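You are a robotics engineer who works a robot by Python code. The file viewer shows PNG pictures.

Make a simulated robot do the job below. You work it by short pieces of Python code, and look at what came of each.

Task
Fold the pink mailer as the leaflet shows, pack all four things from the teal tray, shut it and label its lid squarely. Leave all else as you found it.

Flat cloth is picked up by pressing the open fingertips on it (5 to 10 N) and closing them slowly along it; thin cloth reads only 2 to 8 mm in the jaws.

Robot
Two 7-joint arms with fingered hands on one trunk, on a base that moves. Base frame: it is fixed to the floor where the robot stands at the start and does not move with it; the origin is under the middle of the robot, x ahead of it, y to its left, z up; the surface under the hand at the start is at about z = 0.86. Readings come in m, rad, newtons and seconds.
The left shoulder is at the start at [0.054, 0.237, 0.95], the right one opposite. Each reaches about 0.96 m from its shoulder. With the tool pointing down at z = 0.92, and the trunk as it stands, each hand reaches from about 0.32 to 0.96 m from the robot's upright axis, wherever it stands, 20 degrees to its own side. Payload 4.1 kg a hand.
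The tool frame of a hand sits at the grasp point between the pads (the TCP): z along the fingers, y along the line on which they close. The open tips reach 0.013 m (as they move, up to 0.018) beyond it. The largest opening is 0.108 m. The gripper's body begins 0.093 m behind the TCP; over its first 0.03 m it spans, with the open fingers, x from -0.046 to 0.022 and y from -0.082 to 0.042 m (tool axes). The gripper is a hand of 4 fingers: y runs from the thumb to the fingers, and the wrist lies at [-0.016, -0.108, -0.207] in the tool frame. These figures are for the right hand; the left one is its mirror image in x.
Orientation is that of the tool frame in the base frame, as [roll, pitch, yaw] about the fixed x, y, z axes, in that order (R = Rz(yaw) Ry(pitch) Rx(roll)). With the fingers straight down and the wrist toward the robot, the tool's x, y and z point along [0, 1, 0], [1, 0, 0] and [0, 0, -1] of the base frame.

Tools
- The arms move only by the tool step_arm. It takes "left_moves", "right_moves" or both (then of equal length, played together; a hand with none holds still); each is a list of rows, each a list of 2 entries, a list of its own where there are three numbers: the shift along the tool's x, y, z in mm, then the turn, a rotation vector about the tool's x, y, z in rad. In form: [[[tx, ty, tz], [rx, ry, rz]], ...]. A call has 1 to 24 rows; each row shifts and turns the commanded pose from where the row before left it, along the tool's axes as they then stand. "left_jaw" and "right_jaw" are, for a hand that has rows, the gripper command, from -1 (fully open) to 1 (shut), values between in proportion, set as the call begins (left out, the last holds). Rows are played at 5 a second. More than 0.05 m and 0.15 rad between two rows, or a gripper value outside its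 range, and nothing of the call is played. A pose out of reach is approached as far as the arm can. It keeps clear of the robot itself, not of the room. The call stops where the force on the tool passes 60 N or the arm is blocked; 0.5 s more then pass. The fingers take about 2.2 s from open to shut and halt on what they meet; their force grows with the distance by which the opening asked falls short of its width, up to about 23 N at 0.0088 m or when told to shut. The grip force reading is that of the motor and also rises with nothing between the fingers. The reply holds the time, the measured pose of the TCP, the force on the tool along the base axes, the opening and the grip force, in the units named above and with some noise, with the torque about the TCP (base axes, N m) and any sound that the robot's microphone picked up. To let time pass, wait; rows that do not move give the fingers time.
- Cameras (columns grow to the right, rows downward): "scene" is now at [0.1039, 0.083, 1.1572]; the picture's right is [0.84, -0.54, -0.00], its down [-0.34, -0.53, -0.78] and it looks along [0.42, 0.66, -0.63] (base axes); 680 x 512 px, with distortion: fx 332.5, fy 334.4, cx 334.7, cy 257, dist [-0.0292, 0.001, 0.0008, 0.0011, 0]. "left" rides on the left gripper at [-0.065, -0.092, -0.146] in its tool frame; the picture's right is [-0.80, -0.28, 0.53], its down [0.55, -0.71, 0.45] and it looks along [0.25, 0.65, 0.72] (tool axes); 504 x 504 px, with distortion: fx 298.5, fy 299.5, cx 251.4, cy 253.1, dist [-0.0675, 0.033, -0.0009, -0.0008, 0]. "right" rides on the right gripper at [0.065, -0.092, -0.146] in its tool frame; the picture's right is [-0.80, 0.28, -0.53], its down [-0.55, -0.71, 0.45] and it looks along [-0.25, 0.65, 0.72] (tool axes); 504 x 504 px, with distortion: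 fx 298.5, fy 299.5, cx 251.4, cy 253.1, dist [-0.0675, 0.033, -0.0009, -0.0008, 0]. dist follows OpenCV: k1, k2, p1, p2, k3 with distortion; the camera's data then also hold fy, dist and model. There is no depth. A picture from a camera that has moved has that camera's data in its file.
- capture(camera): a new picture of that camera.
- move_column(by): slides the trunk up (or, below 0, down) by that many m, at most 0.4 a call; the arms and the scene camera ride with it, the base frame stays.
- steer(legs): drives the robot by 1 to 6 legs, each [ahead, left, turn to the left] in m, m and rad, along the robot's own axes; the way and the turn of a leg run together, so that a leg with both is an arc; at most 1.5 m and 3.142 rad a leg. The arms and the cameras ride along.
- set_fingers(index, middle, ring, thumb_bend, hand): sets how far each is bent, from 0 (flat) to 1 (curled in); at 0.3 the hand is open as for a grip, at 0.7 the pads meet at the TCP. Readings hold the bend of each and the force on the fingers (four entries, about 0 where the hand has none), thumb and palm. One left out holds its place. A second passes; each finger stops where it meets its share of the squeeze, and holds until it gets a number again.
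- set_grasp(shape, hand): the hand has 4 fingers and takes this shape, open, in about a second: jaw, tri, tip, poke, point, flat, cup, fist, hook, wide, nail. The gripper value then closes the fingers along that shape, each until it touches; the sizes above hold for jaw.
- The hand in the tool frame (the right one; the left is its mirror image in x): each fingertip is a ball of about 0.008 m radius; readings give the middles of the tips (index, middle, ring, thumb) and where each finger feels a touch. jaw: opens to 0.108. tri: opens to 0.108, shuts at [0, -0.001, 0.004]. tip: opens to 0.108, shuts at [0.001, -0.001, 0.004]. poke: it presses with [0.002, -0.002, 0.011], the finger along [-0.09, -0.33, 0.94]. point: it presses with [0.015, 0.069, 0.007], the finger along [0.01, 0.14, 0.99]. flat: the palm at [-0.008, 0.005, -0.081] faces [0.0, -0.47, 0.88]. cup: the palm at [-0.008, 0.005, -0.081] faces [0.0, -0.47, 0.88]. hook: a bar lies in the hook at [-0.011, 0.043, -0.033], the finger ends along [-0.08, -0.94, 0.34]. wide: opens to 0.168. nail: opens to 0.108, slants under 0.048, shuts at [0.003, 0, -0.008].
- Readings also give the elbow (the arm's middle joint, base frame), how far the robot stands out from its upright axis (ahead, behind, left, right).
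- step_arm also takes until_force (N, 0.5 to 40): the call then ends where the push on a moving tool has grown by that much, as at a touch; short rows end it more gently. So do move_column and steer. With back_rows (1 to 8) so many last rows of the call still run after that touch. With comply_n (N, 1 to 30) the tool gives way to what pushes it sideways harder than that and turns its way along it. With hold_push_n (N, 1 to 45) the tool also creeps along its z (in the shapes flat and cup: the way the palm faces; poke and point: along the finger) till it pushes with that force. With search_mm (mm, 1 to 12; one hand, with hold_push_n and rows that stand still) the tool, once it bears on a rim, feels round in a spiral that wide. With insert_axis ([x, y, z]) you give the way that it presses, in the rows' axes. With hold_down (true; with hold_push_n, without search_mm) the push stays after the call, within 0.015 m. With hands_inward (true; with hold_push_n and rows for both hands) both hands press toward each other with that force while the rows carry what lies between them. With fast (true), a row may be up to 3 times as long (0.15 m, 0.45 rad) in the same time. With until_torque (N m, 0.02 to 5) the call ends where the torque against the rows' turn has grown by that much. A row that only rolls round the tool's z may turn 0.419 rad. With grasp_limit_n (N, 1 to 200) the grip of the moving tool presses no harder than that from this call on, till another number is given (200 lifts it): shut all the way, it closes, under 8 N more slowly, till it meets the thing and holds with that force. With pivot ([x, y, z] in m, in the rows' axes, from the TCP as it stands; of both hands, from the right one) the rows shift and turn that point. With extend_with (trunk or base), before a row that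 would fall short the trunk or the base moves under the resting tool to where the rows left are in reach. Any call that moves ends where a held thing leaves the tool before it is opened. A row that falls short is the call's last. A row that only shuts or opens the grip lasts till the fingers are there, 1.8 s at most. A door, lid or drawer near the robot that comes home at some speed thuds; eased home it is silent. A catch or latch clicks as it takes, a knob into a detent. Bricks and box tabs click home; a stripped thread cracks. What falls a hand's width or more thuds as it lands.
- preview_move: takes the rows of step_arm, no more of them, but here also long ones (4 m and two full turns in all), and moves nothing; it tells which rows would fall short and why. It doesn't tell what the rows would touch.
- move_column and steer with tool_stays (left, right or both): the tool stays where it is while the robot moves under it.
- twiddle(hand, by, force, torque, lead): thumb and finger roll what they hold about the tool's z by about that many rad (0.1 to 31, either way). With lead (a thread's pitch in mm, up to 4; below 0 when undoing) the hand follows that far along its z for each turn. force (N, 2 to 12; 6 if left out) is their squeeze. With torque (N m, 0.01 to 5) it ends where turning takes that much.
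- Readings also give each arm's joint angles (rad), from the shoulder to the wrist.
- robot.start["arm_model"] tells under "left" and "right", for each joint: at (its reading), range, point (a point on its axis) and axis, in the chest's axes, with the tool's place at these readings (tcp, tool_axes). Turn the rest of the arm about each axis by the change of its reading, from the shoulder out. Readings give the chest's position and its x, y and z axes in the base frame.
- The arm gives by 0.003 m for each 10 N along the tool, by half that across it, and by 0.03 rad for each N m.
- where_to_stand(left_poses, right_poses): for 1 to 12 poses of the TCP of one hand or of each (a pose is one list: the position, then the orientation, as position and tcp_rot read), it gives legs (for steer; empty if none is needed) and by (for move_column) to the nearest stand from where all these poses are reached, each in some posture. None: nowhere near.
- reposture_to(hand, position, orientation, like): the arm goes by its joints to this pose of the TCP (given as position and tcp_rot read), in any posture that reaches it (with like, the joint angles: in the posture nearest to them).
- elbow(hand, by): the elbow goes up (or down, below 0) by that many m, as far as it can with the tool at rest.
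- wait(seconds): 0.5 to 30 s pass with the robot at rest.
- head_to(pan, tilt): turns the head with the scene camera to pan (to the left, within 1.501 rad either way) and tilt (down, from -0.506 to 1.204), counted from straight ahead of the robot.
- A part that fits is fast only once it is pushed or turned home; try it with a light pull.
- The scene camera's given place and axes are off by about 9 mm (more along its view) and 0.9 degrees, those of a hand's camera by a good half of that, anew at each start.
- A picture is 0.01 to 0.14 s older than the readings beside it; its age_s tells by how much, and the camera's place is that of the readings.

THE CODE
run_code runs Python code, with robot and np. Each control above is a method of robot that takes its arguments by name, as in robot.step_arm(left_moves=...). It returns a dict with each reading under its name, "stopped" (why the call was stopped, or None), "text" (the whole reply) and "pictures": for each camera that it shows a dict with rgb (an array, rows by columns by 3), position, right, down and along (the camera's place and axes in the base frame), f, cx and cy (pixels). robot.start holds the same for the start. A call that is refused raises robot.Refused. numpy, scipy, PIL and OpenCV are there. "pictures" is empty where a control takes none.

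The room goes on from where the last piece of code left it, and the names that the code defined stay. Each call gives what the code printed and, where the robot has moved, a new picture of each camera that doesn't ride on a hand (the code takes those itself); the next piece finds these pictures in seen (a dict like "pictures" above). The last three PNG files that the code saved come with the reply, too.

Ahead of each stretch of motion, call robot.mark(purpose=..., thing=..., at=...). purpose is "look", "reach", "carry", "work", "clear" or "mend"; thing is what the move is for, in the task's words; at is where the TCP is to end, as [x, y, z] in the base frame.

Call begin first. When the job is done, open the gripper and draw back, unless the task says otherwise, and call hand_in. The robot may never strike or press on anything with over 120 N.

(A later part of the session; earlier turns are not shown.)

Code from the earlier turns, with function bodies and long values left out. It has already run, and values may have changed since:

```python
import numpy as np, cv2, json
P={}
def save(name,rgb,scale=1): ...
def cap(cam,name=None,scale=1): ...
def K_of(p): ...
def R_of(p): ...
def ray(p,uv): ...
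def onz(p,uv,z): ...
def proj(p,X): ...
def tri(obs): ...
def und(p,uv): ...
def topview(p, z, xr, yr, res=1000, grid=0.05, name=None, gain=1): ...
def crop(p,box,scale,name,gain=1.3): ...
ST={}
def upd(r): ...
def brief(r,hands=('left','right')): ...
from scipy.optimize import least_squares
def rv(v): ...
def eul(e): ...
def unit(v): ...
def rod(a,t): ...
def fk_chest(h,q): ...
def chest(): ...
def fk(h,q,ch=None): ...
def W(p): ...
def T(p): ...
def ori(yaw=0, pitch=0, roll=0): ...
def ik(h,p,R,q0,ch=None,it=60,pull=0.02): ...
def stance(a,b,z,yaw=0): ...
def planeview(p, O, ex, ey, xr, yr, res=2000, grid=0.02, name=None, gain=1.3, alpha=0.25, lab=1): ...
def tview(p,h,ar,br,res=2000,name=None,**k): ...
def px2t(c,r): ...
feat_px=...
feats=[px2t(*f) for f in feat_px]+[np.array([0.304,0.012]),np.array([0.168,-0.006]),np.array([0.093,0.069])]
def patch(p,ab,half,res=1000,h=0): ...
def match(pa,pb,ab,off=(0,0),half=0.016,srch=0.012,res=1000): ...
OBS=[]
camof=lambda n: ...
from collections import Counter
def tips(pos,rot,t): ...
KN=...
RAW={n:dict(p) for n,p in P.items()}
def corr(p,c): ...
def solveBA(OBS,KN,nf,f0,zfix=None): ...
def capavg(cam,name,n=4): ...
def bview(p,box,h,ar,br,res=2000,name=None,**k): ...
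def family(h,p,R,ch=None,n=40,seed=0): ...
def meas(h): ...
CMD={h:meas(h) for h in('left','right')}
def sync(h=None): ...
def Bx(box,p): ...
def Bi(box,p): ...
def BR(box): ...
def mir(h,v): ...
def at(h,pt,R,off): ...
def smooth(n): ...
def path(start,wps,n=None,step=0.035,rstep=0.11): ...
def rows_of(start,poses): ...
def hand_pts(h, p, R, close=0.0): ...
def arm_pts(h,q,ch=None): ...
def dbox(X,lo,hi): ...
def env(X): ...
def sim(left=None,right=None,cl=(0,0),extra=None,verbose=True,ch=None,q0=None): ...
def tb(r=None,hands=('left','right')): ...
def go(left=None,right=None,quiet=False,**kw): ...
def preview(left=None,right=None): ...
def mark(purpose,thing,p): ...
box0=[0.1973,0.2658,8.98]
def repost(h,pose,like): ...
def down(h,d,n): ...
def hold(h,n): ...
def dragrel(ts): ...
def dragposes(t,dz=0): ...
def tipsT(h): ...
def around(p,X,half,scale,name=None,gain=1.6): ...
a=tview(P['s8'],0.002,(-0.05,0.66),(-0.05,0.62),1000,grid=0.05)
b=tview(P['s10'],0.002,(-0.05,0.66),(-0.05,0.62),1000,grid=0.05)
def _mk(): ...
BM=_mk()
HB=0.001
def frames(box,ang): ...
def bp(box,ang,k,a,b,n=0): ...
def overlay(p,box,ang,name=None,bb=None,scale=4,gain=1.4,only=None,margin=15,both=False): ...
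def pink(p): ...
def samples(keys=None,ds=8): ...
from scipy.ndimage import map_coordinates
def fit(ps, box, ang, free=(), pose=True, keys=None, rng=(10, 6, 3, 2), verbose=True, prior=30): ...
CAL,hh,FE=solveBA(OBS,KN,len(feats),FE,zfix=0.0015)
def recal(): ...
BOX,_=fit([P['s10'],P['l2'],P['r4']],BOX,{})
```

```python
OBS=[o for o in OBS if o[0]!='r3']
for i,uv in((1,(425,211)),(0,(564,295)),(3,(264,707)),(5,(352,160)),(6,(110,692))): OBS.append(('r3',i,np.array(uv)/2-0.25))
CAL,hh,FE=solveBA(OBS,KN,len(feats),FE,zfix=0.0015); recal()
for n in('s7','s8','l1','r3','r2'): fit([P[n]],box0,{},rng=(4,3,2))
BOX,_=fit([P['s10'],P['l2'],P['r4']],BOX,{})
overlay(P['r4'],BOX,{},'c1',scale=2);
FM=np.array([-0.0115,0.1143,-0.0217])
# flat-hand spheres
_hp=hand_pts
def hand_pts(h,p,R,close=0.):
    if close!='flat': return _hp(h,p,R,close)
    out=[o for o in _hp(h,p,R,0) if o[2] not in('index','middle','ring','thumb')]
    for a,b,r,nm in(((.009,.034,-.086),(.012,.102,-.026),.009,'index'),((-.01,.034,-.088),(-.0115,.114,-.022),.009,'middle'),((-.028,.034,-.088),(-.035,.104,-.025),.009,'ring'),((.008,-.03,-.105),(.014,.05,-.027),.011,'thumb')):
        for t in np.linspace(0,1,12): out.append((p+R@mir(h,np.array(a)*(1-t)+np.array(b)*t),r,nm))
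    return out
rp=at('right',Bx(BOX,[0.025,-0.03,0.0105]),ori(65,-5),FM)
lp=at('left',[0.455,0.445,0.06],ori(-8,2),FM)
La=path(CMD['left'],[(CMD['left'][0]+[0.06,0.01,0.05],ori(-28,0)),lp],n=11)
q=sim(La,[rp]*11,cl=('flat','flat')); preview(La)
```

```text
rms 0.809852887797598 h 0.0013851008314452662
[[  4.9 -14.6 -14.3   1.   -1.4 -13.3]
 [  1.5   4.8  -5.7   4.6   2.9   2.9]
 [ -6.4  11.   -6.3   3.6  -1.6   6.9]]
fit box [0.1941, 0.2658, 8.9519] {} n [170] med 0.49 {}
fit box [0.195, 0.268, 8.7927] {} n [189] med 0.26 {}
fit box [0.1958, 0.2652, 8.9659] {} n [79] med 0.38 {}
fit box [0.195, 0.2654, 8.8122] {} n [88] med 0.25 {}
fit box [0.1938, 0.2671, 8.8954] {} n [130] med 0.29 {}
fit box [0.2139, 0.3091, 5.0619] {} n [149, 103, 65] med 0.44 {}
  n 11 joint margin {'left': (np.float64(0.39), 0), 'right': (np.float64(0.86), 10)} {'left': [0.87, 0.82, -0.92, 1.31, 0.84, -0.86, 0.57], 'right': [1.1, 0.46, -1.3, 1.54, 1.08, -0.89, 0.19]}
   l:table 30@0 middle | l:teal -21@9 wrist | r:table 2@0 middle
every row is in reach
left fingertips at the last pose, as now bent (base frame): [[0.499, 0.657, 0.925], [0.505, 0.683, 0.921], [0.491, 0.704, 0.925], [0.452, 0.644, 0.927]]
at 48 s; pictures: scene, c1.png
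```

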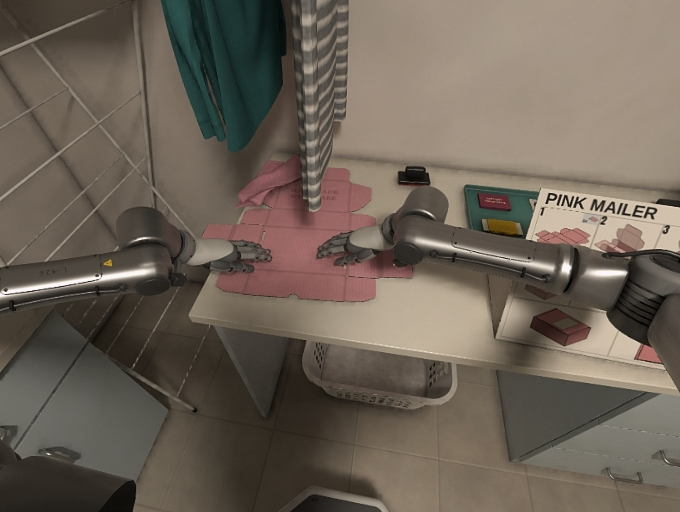

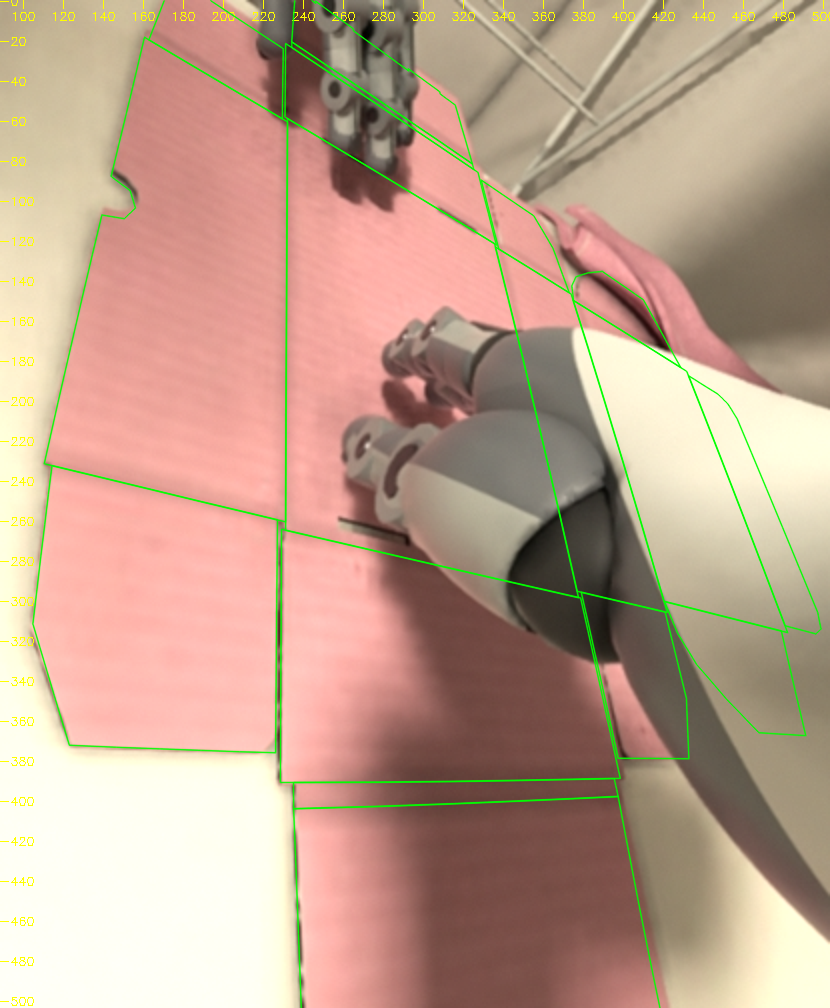

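```python
lp=at('left',[0.455,0.445,0.058],ori(-8,8),FM)
La=path(CMD['left'],[(CMD['left'][0]+[0.06,0.01,0.035],ori(-28,4)),lp],n=13)
rp2=(rp[0]+[0,0,-0.005],rp[1]); rp3=(rp2[0]+[-0.018,-0.02,0],rp[1])
Ra=path(CMD['right'],[(rp[0]+[0,0,0.004],rp[1])],n=4); Ra+=path(Ra[-1],[rp2],n=4); Ra+=path(rp2,[rp3],n=5)
q=sim(La,Ra,cl=('flat','flat'))
mark('reach','cloth lying on the pink mailer',lp[0])
r=go(La,Ra); print(r.get('right_touch'),r['right_fingertips'])
capavg('scene','s11'); capavg('left','l3',2); 
BOX,_=fit([P['s11']],BOX,{})
save('l3',np.clip(P['l3']['rgb']*1.4,0,255),2)
a=tview(P['s8'],0.002,(-0.05,0.66),(-0.05,0.62),1000,grid=0.05); b=tview(P['s11'],0.002,(-0.05,0.66),(-0.05,0.62),1000,grid=0.05); save('t1',np.hstack([a,b]))
```

```text
n 13 joint margin {'left': (np.float64(0.4), 0), 'right': (np.float64(0.86), 7)} {'left': [0.79, 0.8, -0.86, 1.33, 0.69, -0.76, 0.62], 'right': [1.06, 0.52, -1.3, 1.63, 1.04, -0.89, 0.23]}
   l:table 26@0 middle | l:teal 4@11 wrist | r:table -3@7 middle
t 51.1 stopped None ["left joints allow a turn about the tool's z of: [1.047, -1.92]", "right joints allow a turn about the tool's z of: [2.967, -1.396]"]
   left [343.4 449.2  19. ] err [-0.9  0.3 -1.6] [-0.1  0.1 -0.1] F [-0.1 -0.1 -0.3] M [-0.01  0.03  0.  ] gap 0.1038 ff [0.0, 0.0, 0.1, 0.0, 0.0, 0.1] q [0.78, 0.8, -0.84, 1.34, 0.69, -0.77, 0.6]
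   right [163.1 161.9  -2.6] err [-1.   0.5  3.6] [ 0.1  0.  -0.2] F [ 0.6 -0.6  0.7] M [0.   0.   0.02] gap 0.1041 ff [0.0, 0.0, 0.0, 0.1, 0.0, 0.0] q [1.07, 0.53, -1.31, 1.65, 1.03, -0.89, 0.24]
None [[0.0114, 0.103, -0.0262], [-0.0126, 0.116, -0.023], [-0.0353, 0.105, -0.0266], [0.0146, 0.0531, -0.03]]
fit box [0.2131, 0.3115, 5.2229] {} n [164] med 0.39 {}
at 51 s; pictures: scene, l3.png, t1.png
```

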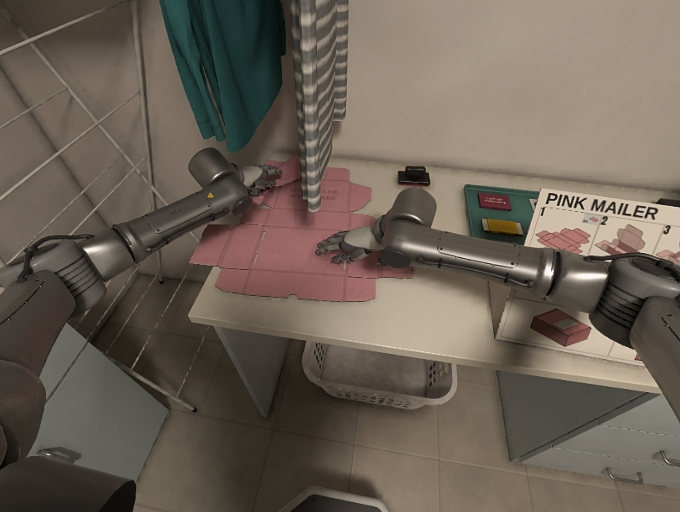

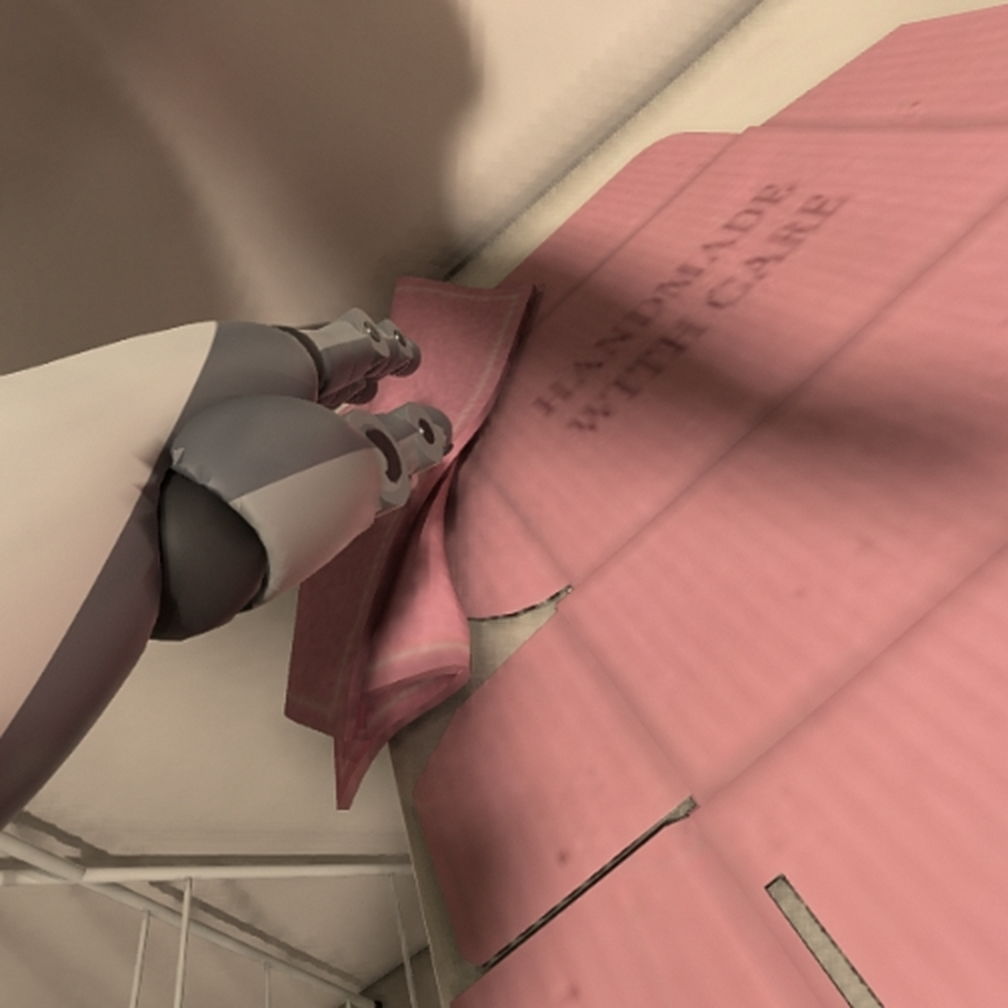

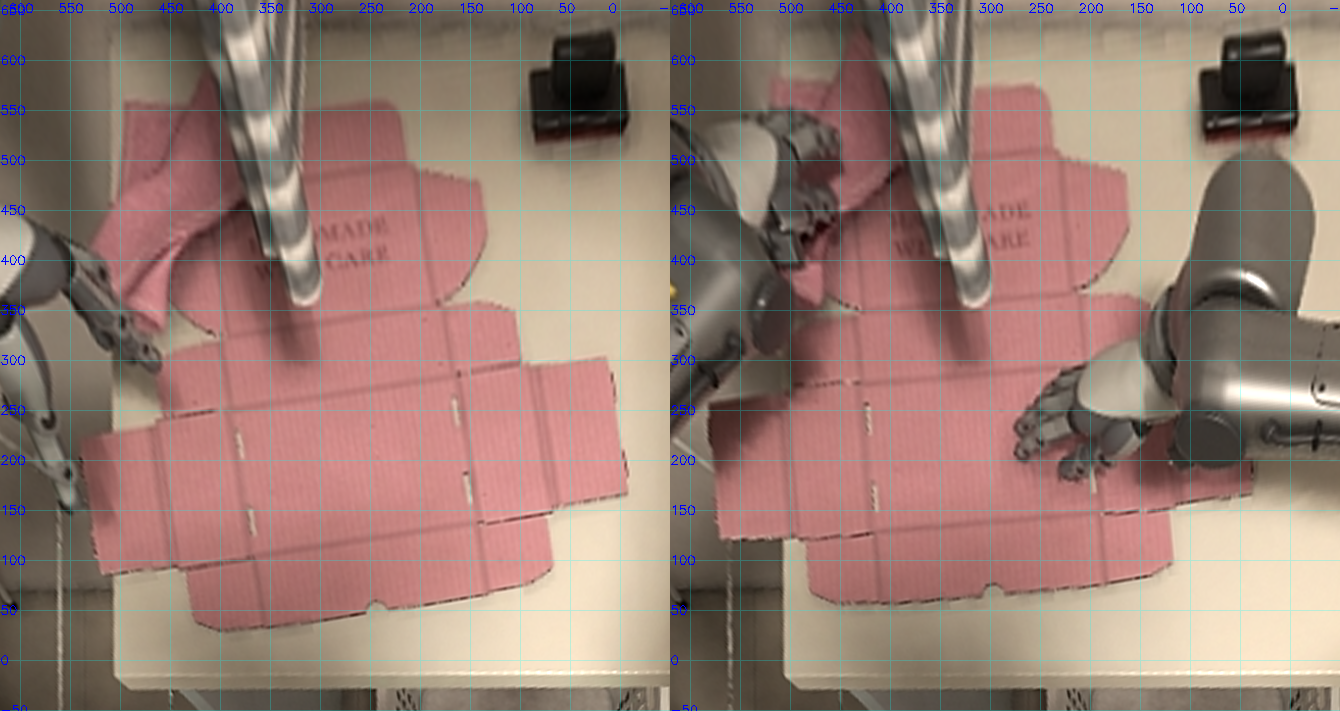

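```python
sync('right')
p,R=CMD['right']
mark('work','pink mailer',p+[-0.018,-0.022,-0.005])
p1=p+[0.008,0.01,-0.003]
r=go(right=[(p1,R)]*4+path((p1,R),[(p1+[-0.018,-0.022,0],R)],n=4)+[(p1+[-0.018,-0.022,0],R)],hold_push_n=5); print(r.get('right_touch'),r['right_fingertips'])
capavg('scene','s11'); capavg('left','l3',2); 
BOX,_=fit([P['s11']],BOX,{})
save('l3',np.clip(P['l3']['rgb']*1.4,0,255),2)
a=tview(P['s8'],0.002,(-0.05,0.66),(-0.05,0.62),1000,grid=0.05); b=tview(P['s11'],0.002,(-0.05,0.66),(-0.05,0.62),1000,grid=0.05); save('t1',np.hstack([a,b]))
```

```text
t 53.2 stopped None ["right joints allow a turn about the tool's z of: [1.92, -1.745]"]
   right [154.2 149.3  -5.7] err [ 1.1 -0.7 -0.1] [ 0.4 -0.4  0. ] F [1.6 0.8 3. ] M [ 0.33 -0.21  0.  ] gap 0.1041 ff [0.0, 3.2, 0.0, 0.0, 0.1, 0.0] q [1.04, 0.56, -1.3, 1.7, 1.0, -0.89, 0.26]
[None, [-0.0121, 0.1162, -0.0161], None, None] [[0.0114, 0.103, -0.0262], [-0.0117, 0.1151, -0.0211], [-0.0353, 0.105, -0.0266], [0.0146, 0.0531, -0.03]]
fit box [0.2135, 0.3115, 5.2144] {} n [152] med 0.47 {}
at 53 s; pictures: scene, l3.png, t1.png
```

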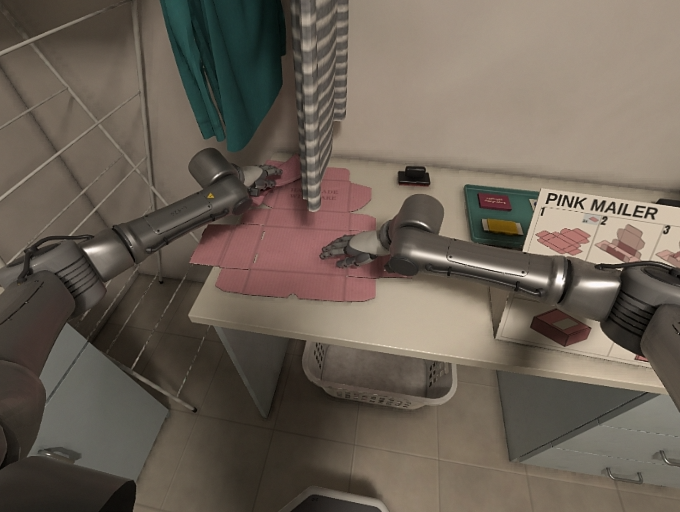

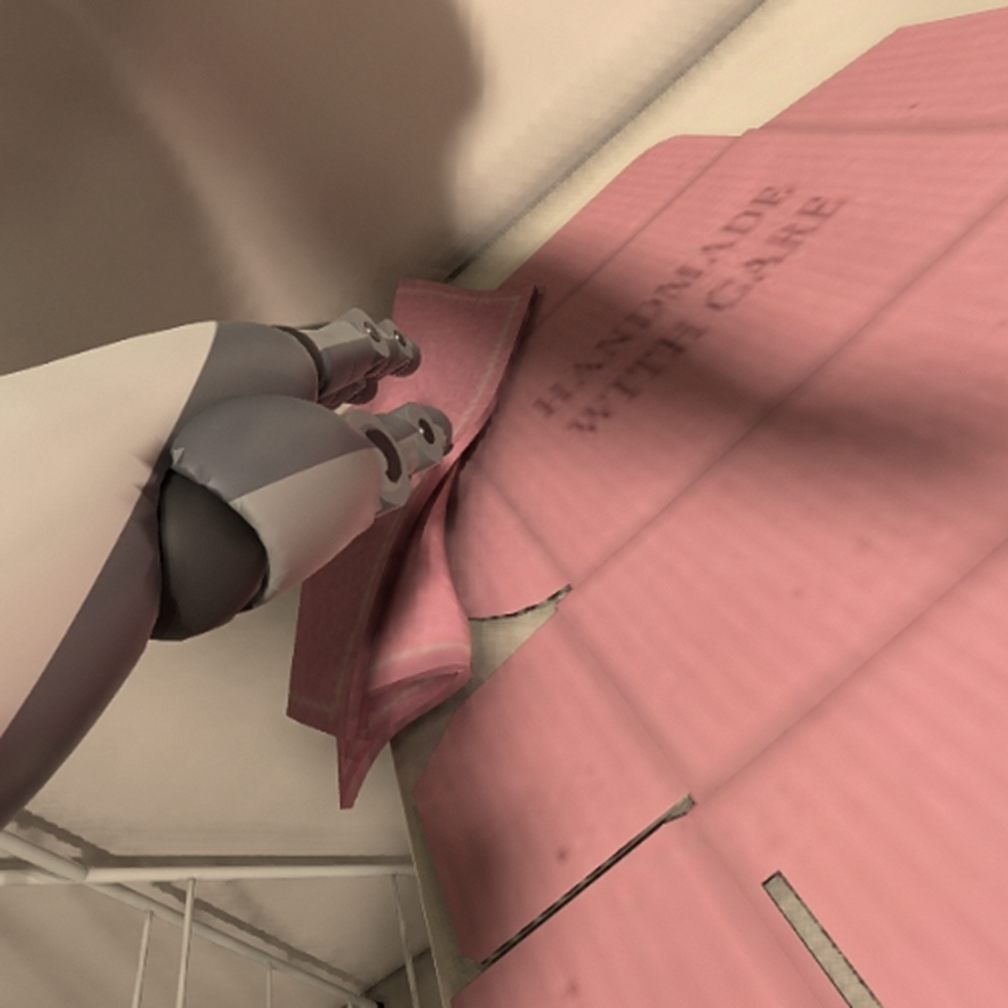

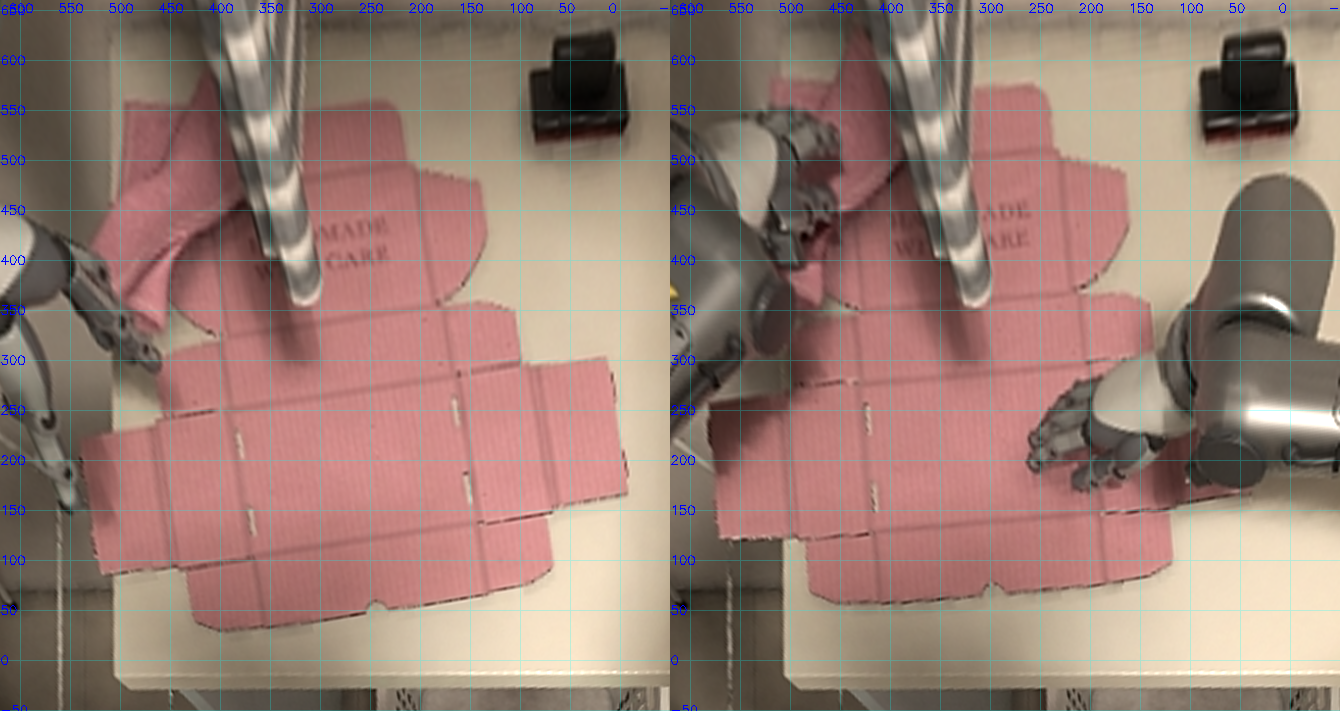

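```python
r=robot.wait(seconds=0.6); tb(r,('right',)); print(r.get('right_touch'))
capavg('right','r5',2); capavg('scene','s11',6)
a=around(P['r5'],tipsT('right')[1],45,7); b=around(P['s11'],tipsT('right')[1],30,10)
save('c1',np.hstack([a[:600],b]))
```

```text
t 53.8 stopped None []
   right [154.3 149.1  -5.6] err [ 0.1 -0.1  0.1] [ 0.1 -0.   0. ] F [1.  0.8 3.5] M [ 0.35 -0.22 -0.06] gap 0.1041 ff [0.0, 3.7, 0.1, 0.1, 0.0, 0.0] q [1.04, 0.56, -1.3, 1.7, 1.0, -0.89, 0.26]
[None, [-0.0111, 0.1151, -0.0149], None, None]
at 54 s; pictures: scene, c1.png
```

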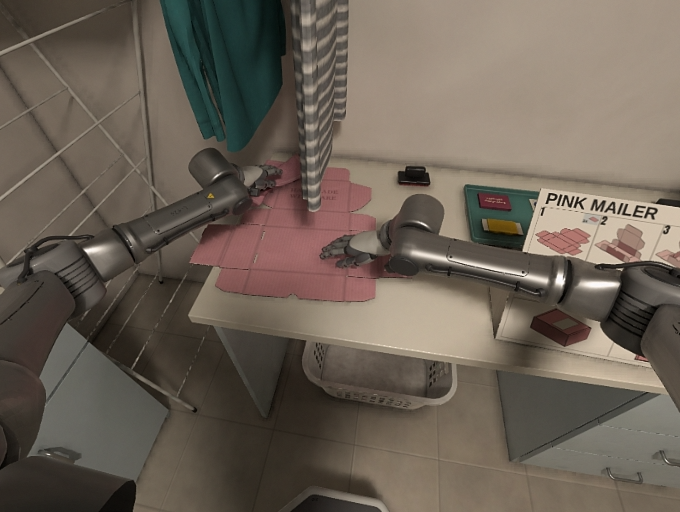

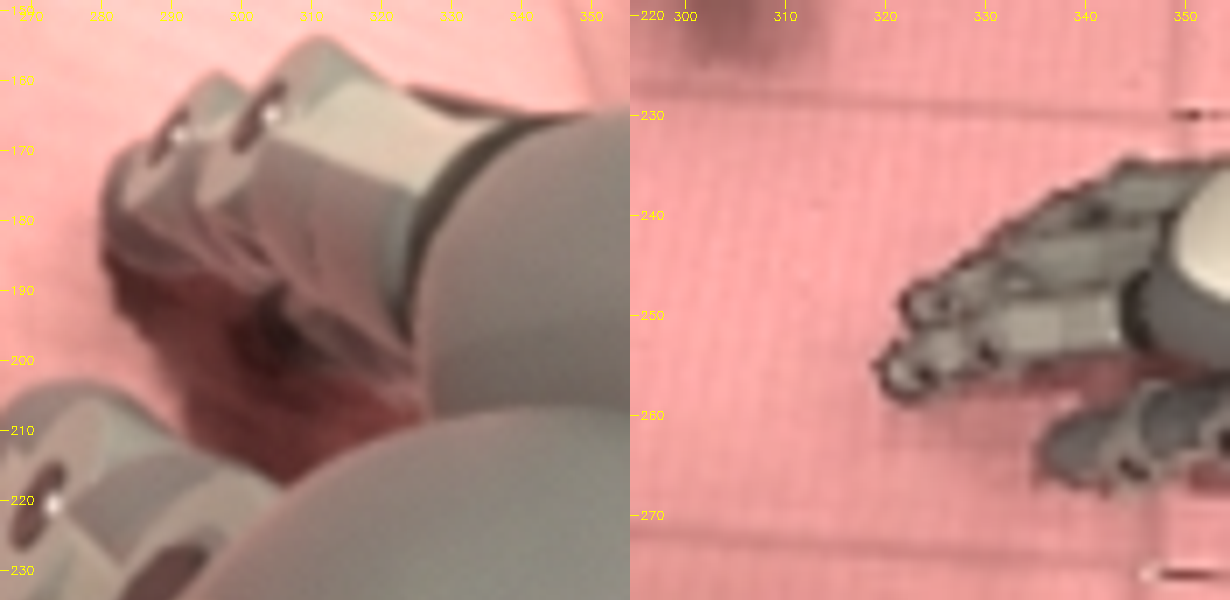

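```python
print(tipsT('right')*1000, np.round(meas('right')[1],3))
p,R=meas('left')
# side view of the flat left hand from the right camera (r4) and scene
st=P['r4']['ST']; pl=np.array(st['left_position']); Rl=eul(st['left_tcp_rot'])
planeview(P['s10'],pl+Rl@np.array([-0.012,0,0]),-Rl[:,2],Rl[:,1],(-0.01,0.13),(-0.02,0.15),6000,name='c1',grid=0.02,gain=1.6)
a=around(P['r4'],T(pl+Rl@np.array([0,0.09,-0.03])),60,8,'c2',1.2)
st=P['l2']['ST']; pr=np.array(st['right_position']); Rr=eul(st['right_tcp_rot'])
a=around(P['l2'],T(pr+Rr@np.array([0,0.09,-0.03])),60,8,'c3',1.6)
```

```text
[[188.44821038 248.71244133  12.82838719]
 [213.73390347 250.28677091   6.8479849 ]
 [231.56963381 230.67151487  13.17162733]
 [164.48364561 205.30606484  20.33012799]] [[-0.905  0.424 -0.03 ]
 [ 0.426  0.902 -0.068]
 [-0.002 -0.075 -0.997]]
at 54 s; pictures: c1.png, c2.png, c3.png
```

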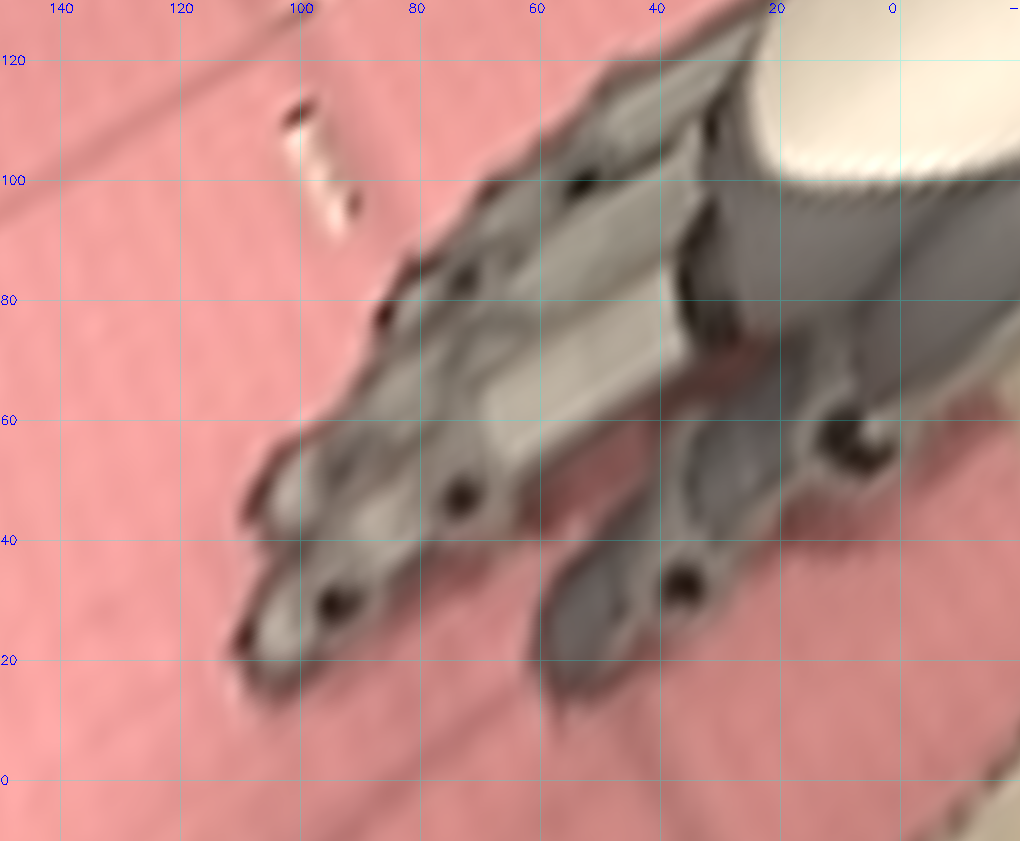

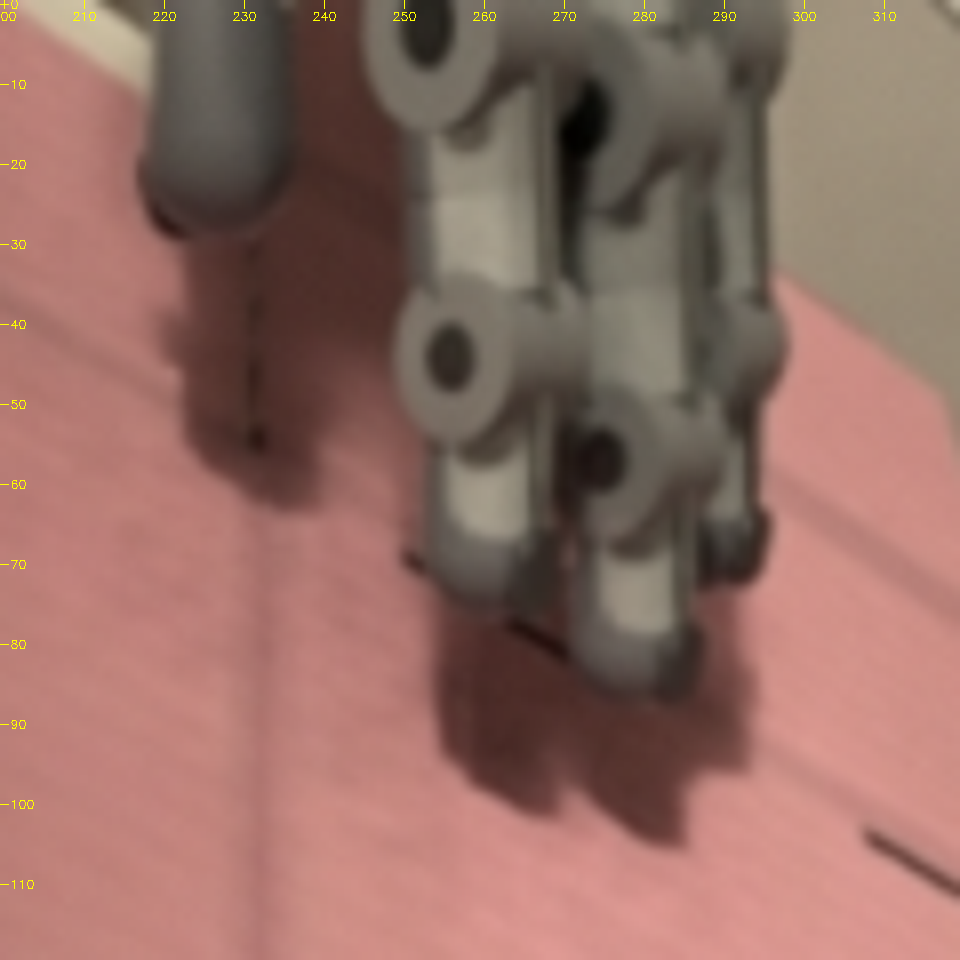

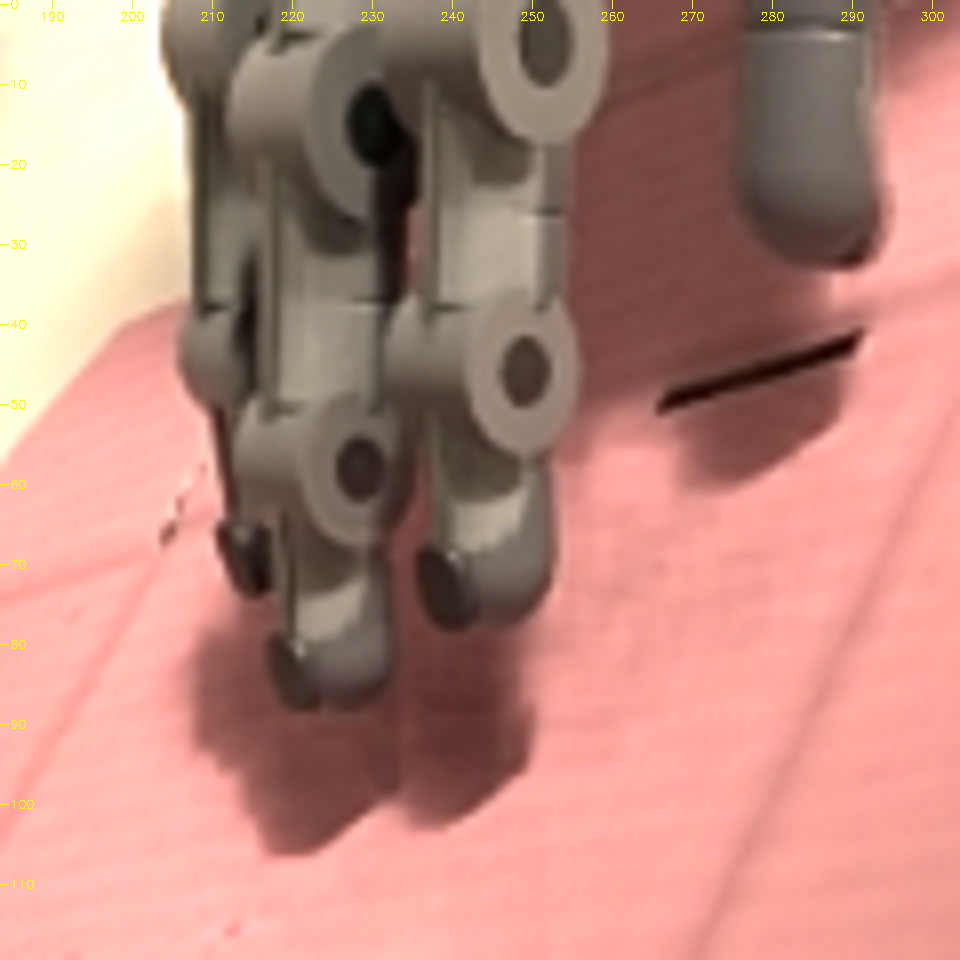

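```python
p,R=CMD['right']
p1=p+[0.003,0.004,-0.003]
r=go(right=[(p1,R)]*5+path((p1,R),[(p1+[-0.014,-0.016,0],R)],n=4),hold_push_n=12); print(r.get('right_touch'),r['right_fingertips'])
capavg('scene','s11'); 
BOX,_=fit([P['s11']],BOX,{})
r=robot.wait(seconds=0.5); tb(r,('right',)); print(tipsT('right')*1000)
```

```text
t 56.1 stopped None ["right joints allow a turn about the tool's z of: [1.92, -2.618]"]
   right [143.4 135.8 -10.4] err [ 0.2 -1.4 -1.7] [ 1.3 -0.8  0. ] F [ 2.3  3.1 10.7] M [ 0.93 -0.52 -0.08] gap 0.1041 ff [0.1, 9.3, 0.0, 0.1, 0.0, 0.1] q [0.99, 0.6, -1.3, 1.76, 0.95, -0.86, 0.27]
[None, [-0.012, 0.1174, -0.0193], None, None] [[0.012, 0.1043, -0.0253], [-0.012, 0.1165, -0.0234], [-0.0357, 0.106, -0.0265], [0.0146, 0.0531, -0.03]]
fit box [0.212, 0.3092, 5.2077] {} n [156] med 0.46 {}
t 56.6 stopped None []
   right [143.7 136.  -10.4] err [0.3 0.2 0. ] [0. 0. 0.] F [2.3 2.3 9.4] M [ 0.91 -0.57 -0.13] gap 0.1041 ff [0.0, 9.3, 0.0, 0.1, 0.0, 0.0] q [0.99, 0.6, -1.3, 1.76, 0.95, -0.86, 0.27]
[[177.59680178 236.59030141   9.6382498 ]
 [204.47153321 237.31342406   7.25583416]
 [221.2449093  217.09099766  10.4318891 ]
 [153.54925498 191.64713566  16.85748415]]
at 57 s; pictures: scene
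```

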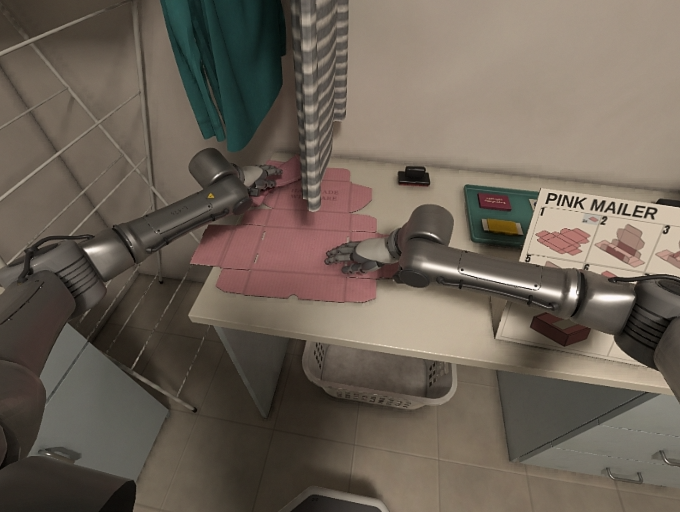

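```python
NAIL=np.array([-0.012,0.065,0.0125])
mark('mend','pink mailer',CMD['right'][0]+[0.05,0,0.04])
BOX=[0.2125,0.308,5.2]
hk=at('right',Bx(BOX,[0.038,-0.102,0.0017]),ori(90,-6),NAIL)
up=(hk[0]+[0,0,0.014],hk[1])
p,R=CMD['right']
Ra=path(CMD['right'],[(p+[0,0,0.025],R),up],n=8)
q=sim(None,Ra,cl=('flat',0))
r=go(right=Ra)
r=robot.set_grasp(shape='jaw',hand='right'); upd(r); sync('right'); tb(r,('right',)); print(ST['right_fingertips'])
capavg('right','r5',2)
b2,_=fit([P['r5']],BOX,{})
overlay(P['r5'],b2,{},'c1',scale=2);
print(Bi(b2,meas('right')[0]+meas('right')[1]@NAIL))
```

```text
n 8 joint margin {'right': (np.float64(0.73), 1)} {'right': [1.26, 0.39, -1.22, 1.12, 1.68, -1.04, -0.73]}
   r:table -9@0 index
t 58.7 stopped None ["right joints allow a turn about the tool's z of: [2.793, -0.349]"]
   right [247.2 143.8  26.1] err [-0.4 -2.7 -8.8] [-1.8  1.2  0.6] F [ 0.3 -0.3 -0.3] M [-0.06  0.   -0.03] gap 0.1041 ff [0.1, 0.0, 0.0, 0.1, 0.0, 0.1] q [1.25, 0.37, -1.2, 1.1, 1.66, -1.09, -0.74]
t 59.6 stopped None []
   right [247.2 143.6  25.9] err [0. 0. 0.] [0. 0. 0.] F [-0.4 -0.6  1. ] M [-0.    0.02  0.  ] gap 0.1044 ff [0.0, 0.0, 0.1, 0.0, 0.1, 0.0] q [1.25, 0.37, -1.2, 1.1, 1.65, -1.08, -0.73]
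[[0.0085, 0.0615, 0.0033], [-0.0096, 0.0662, 0.0035], [-0.0267, 0.0652, -0.001], [-0.0074, -0.0583, 0.0037]]
fit box [0.2097, 0.3069, 4.8425] {} n [93] med 0.25 {}
[ 0.04019352 -0.10430409  0.00449244]
at 60 s; pictures: scene, c1.png
```

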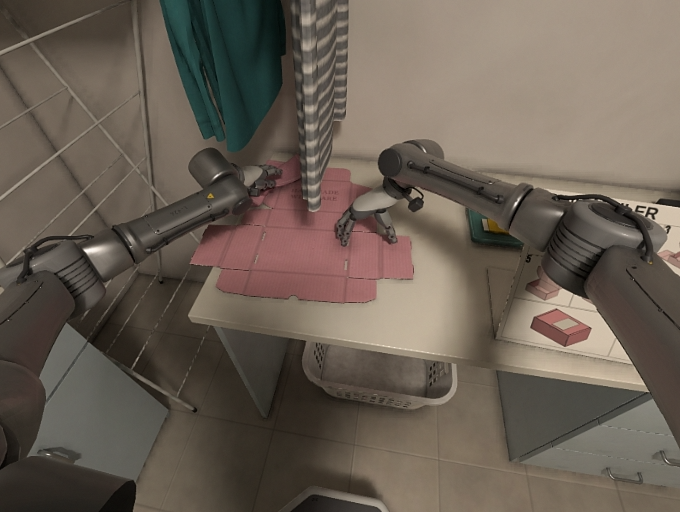

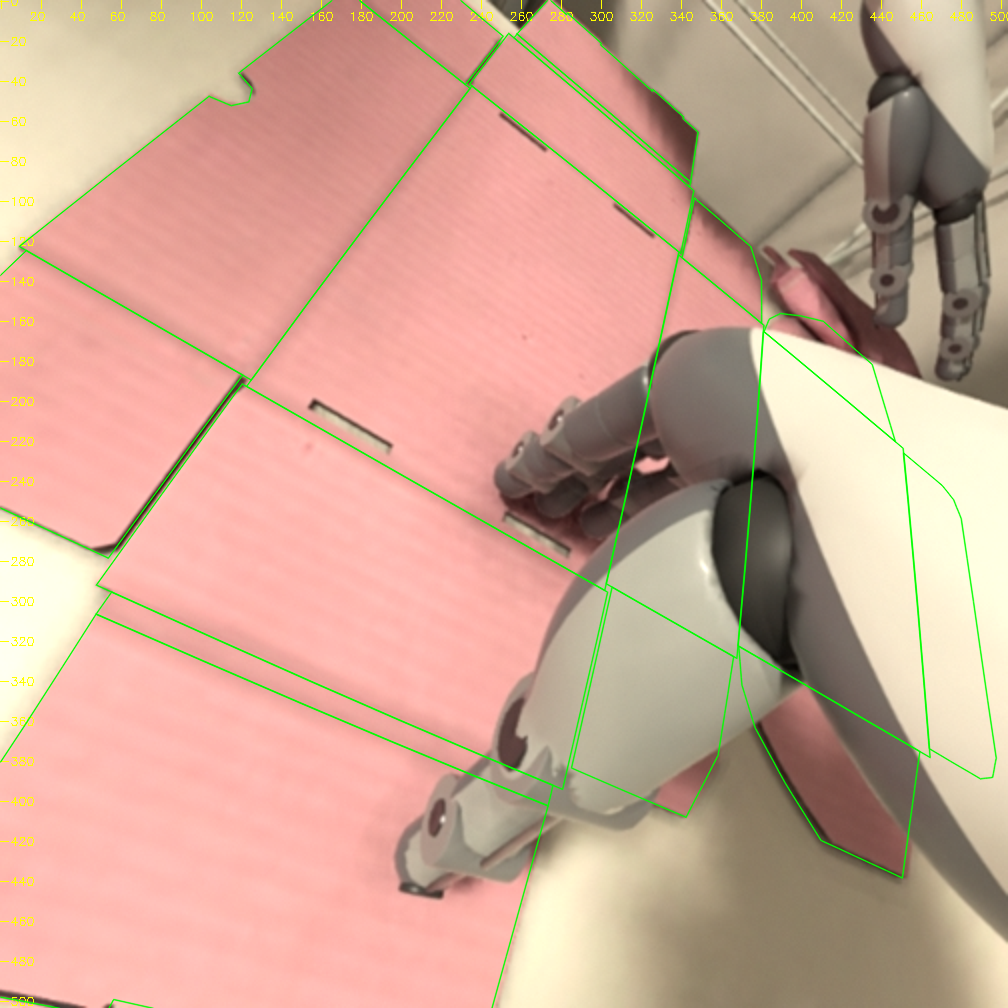

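```python
BOX=[0.211,0.3075,5.0]
p,R=CMD['right']; Rb=BR(BOX)
p1=p+[0,0,-0.0075]; p2=p1+Rb@[-0.004,-0.012,0]; p3=p2+Rb@[-0.02,-0.022,0]
mark('work','pink mailer',p3)
r=go(right=path((p,R),[(p1,R)],n=2)+path((p1,R),[(p2,R),(p3,R)],n=8)); print(r.get('right_touch'),r['right_fingertips'])
capavg('scene','s11'); capavg('right','r5',2)
BOX,_=fit([P['s11'],P['r5']],BOX,{},rng=(16,10,6,3,2))
overlay(P['r5'],BOX,{},'c1',scale=2);
print(Bi(BOX,meas('right')[0]+meas('right')[1]@NAIL))
a=tview(P['s8'],0.002,(-0.05,0.66),(-0.05,0.62),1000,grid=0.05); b=tview(P['s11'],0.002,(-0.05,0.66),(-0.05,0.62),1000,grid=0.05); save('t1',np.hstack([a,b]))
```

```text
t 62.1 stopped None ["right joints allow a turn about the tool's z of: [3.142, -0.698]"]
   right [226.7 111.7  20.6] err [0.5 4.  2.2] [ 0.8 -0.3  0.1] F [2.2 2.6 3.1] M [ 0.1   0.   -0.07] gap 0.1041 ff [0.1, 5.5, 0.0, 0.0, 0.0, 0.0] q [1.21, 0.5, -1.23, 1.29, 1.64, -1.04, -0.68]
[None, [-0.0092, 0.0629, 0.0114], None, None] [[0.0081, 0.0605, 0.0034], [-0.0102, 0.0616, 0.0038], [-0.0271, 0.0624, 0.0005], [-0.0064, -0.0607, 0.0021]]
fit box [0.1997, 0.2856, 3.4331] {} n [176, 109] med 0.48 {}
[ 0.03167638 -0.11302159  0.00013052]
at 62 s; pictures: scene, c1.png, t1.png
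```

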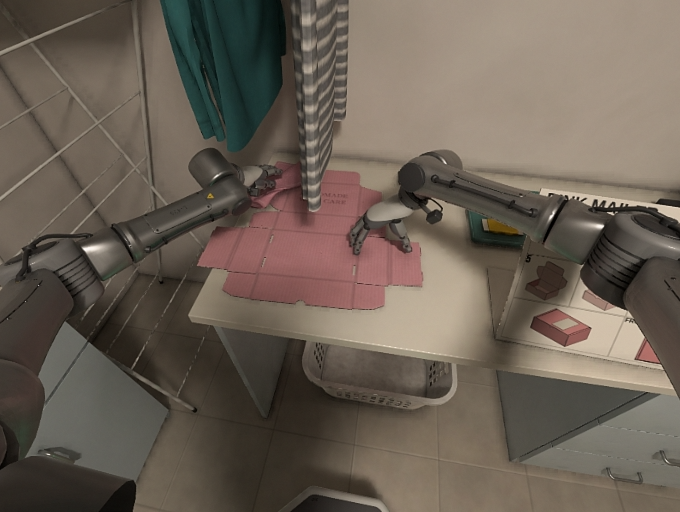

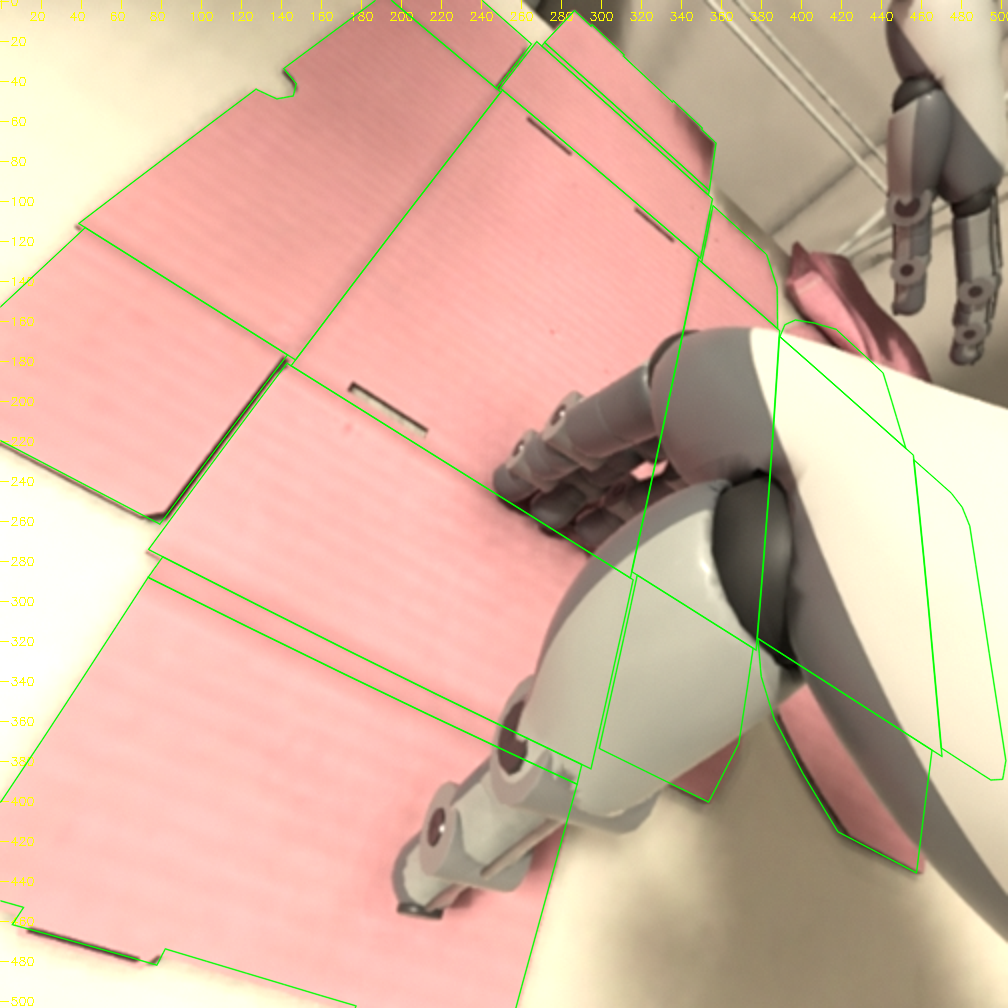

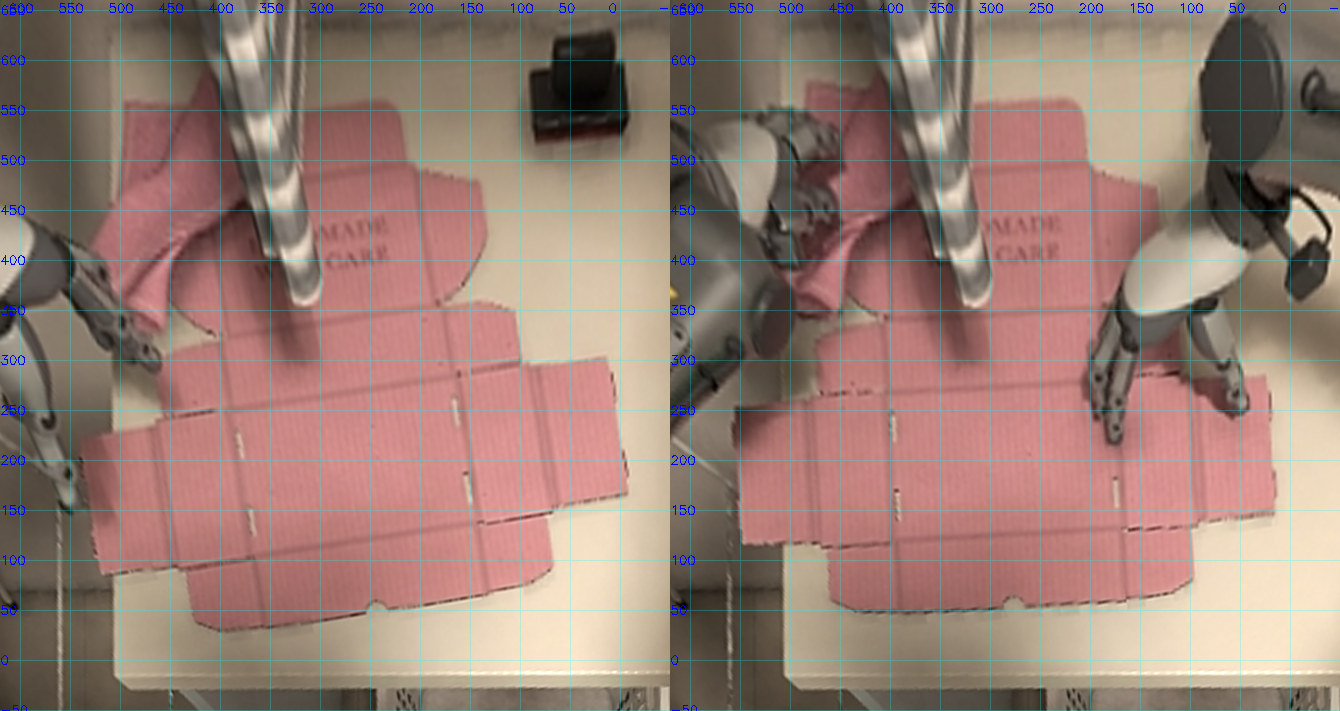

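```python
lp=at('left',[0.468,0.443,0.017],ori(-8,3),FM)
mark('reach','cloth lying on the pink mailer',lp[0])
r=go(left=path(CMD['left'],[lp],n=6)); print(r.get('left_touch'),tipsT('left')*1000)
capavg('left','l3',2); save('l3',np.clip(P['l3']['rgb']*1.4,0,255),2)
capavg('right','r5',2); around(P['r5'],tipsT('left')[1],70,6,'c1',1.2);
```

```text
t 63.9 stopped None ["left joints allow a turn about the tool's z of: [0.698, -1.571]"]
   left [354.  446.8  -8.8] err [-0.5 -0.6  1.9] [ 0.1 -0.7 -0.1] F [ 0.7 -0.1  2.7] M [ 0.02 -0.28 -0.1 ] gap 0.1038 ff [0.1, 0.0, 0.1, 0.0, 0.0, 0.0] q [0.84, 0.74, -0.9, 1.19, 0.78, -0.77, 0.53]
None [[453.45774507 420.73445537  23.90915845]
 [469.33313936 441.11685201  21.91171923]
 [461.76185035 468.1358395   24.60242507]
 [404.23226566 425.08095515  24.66421897]]
at 64 s; pictures: scene, l3.png, c1.png
```

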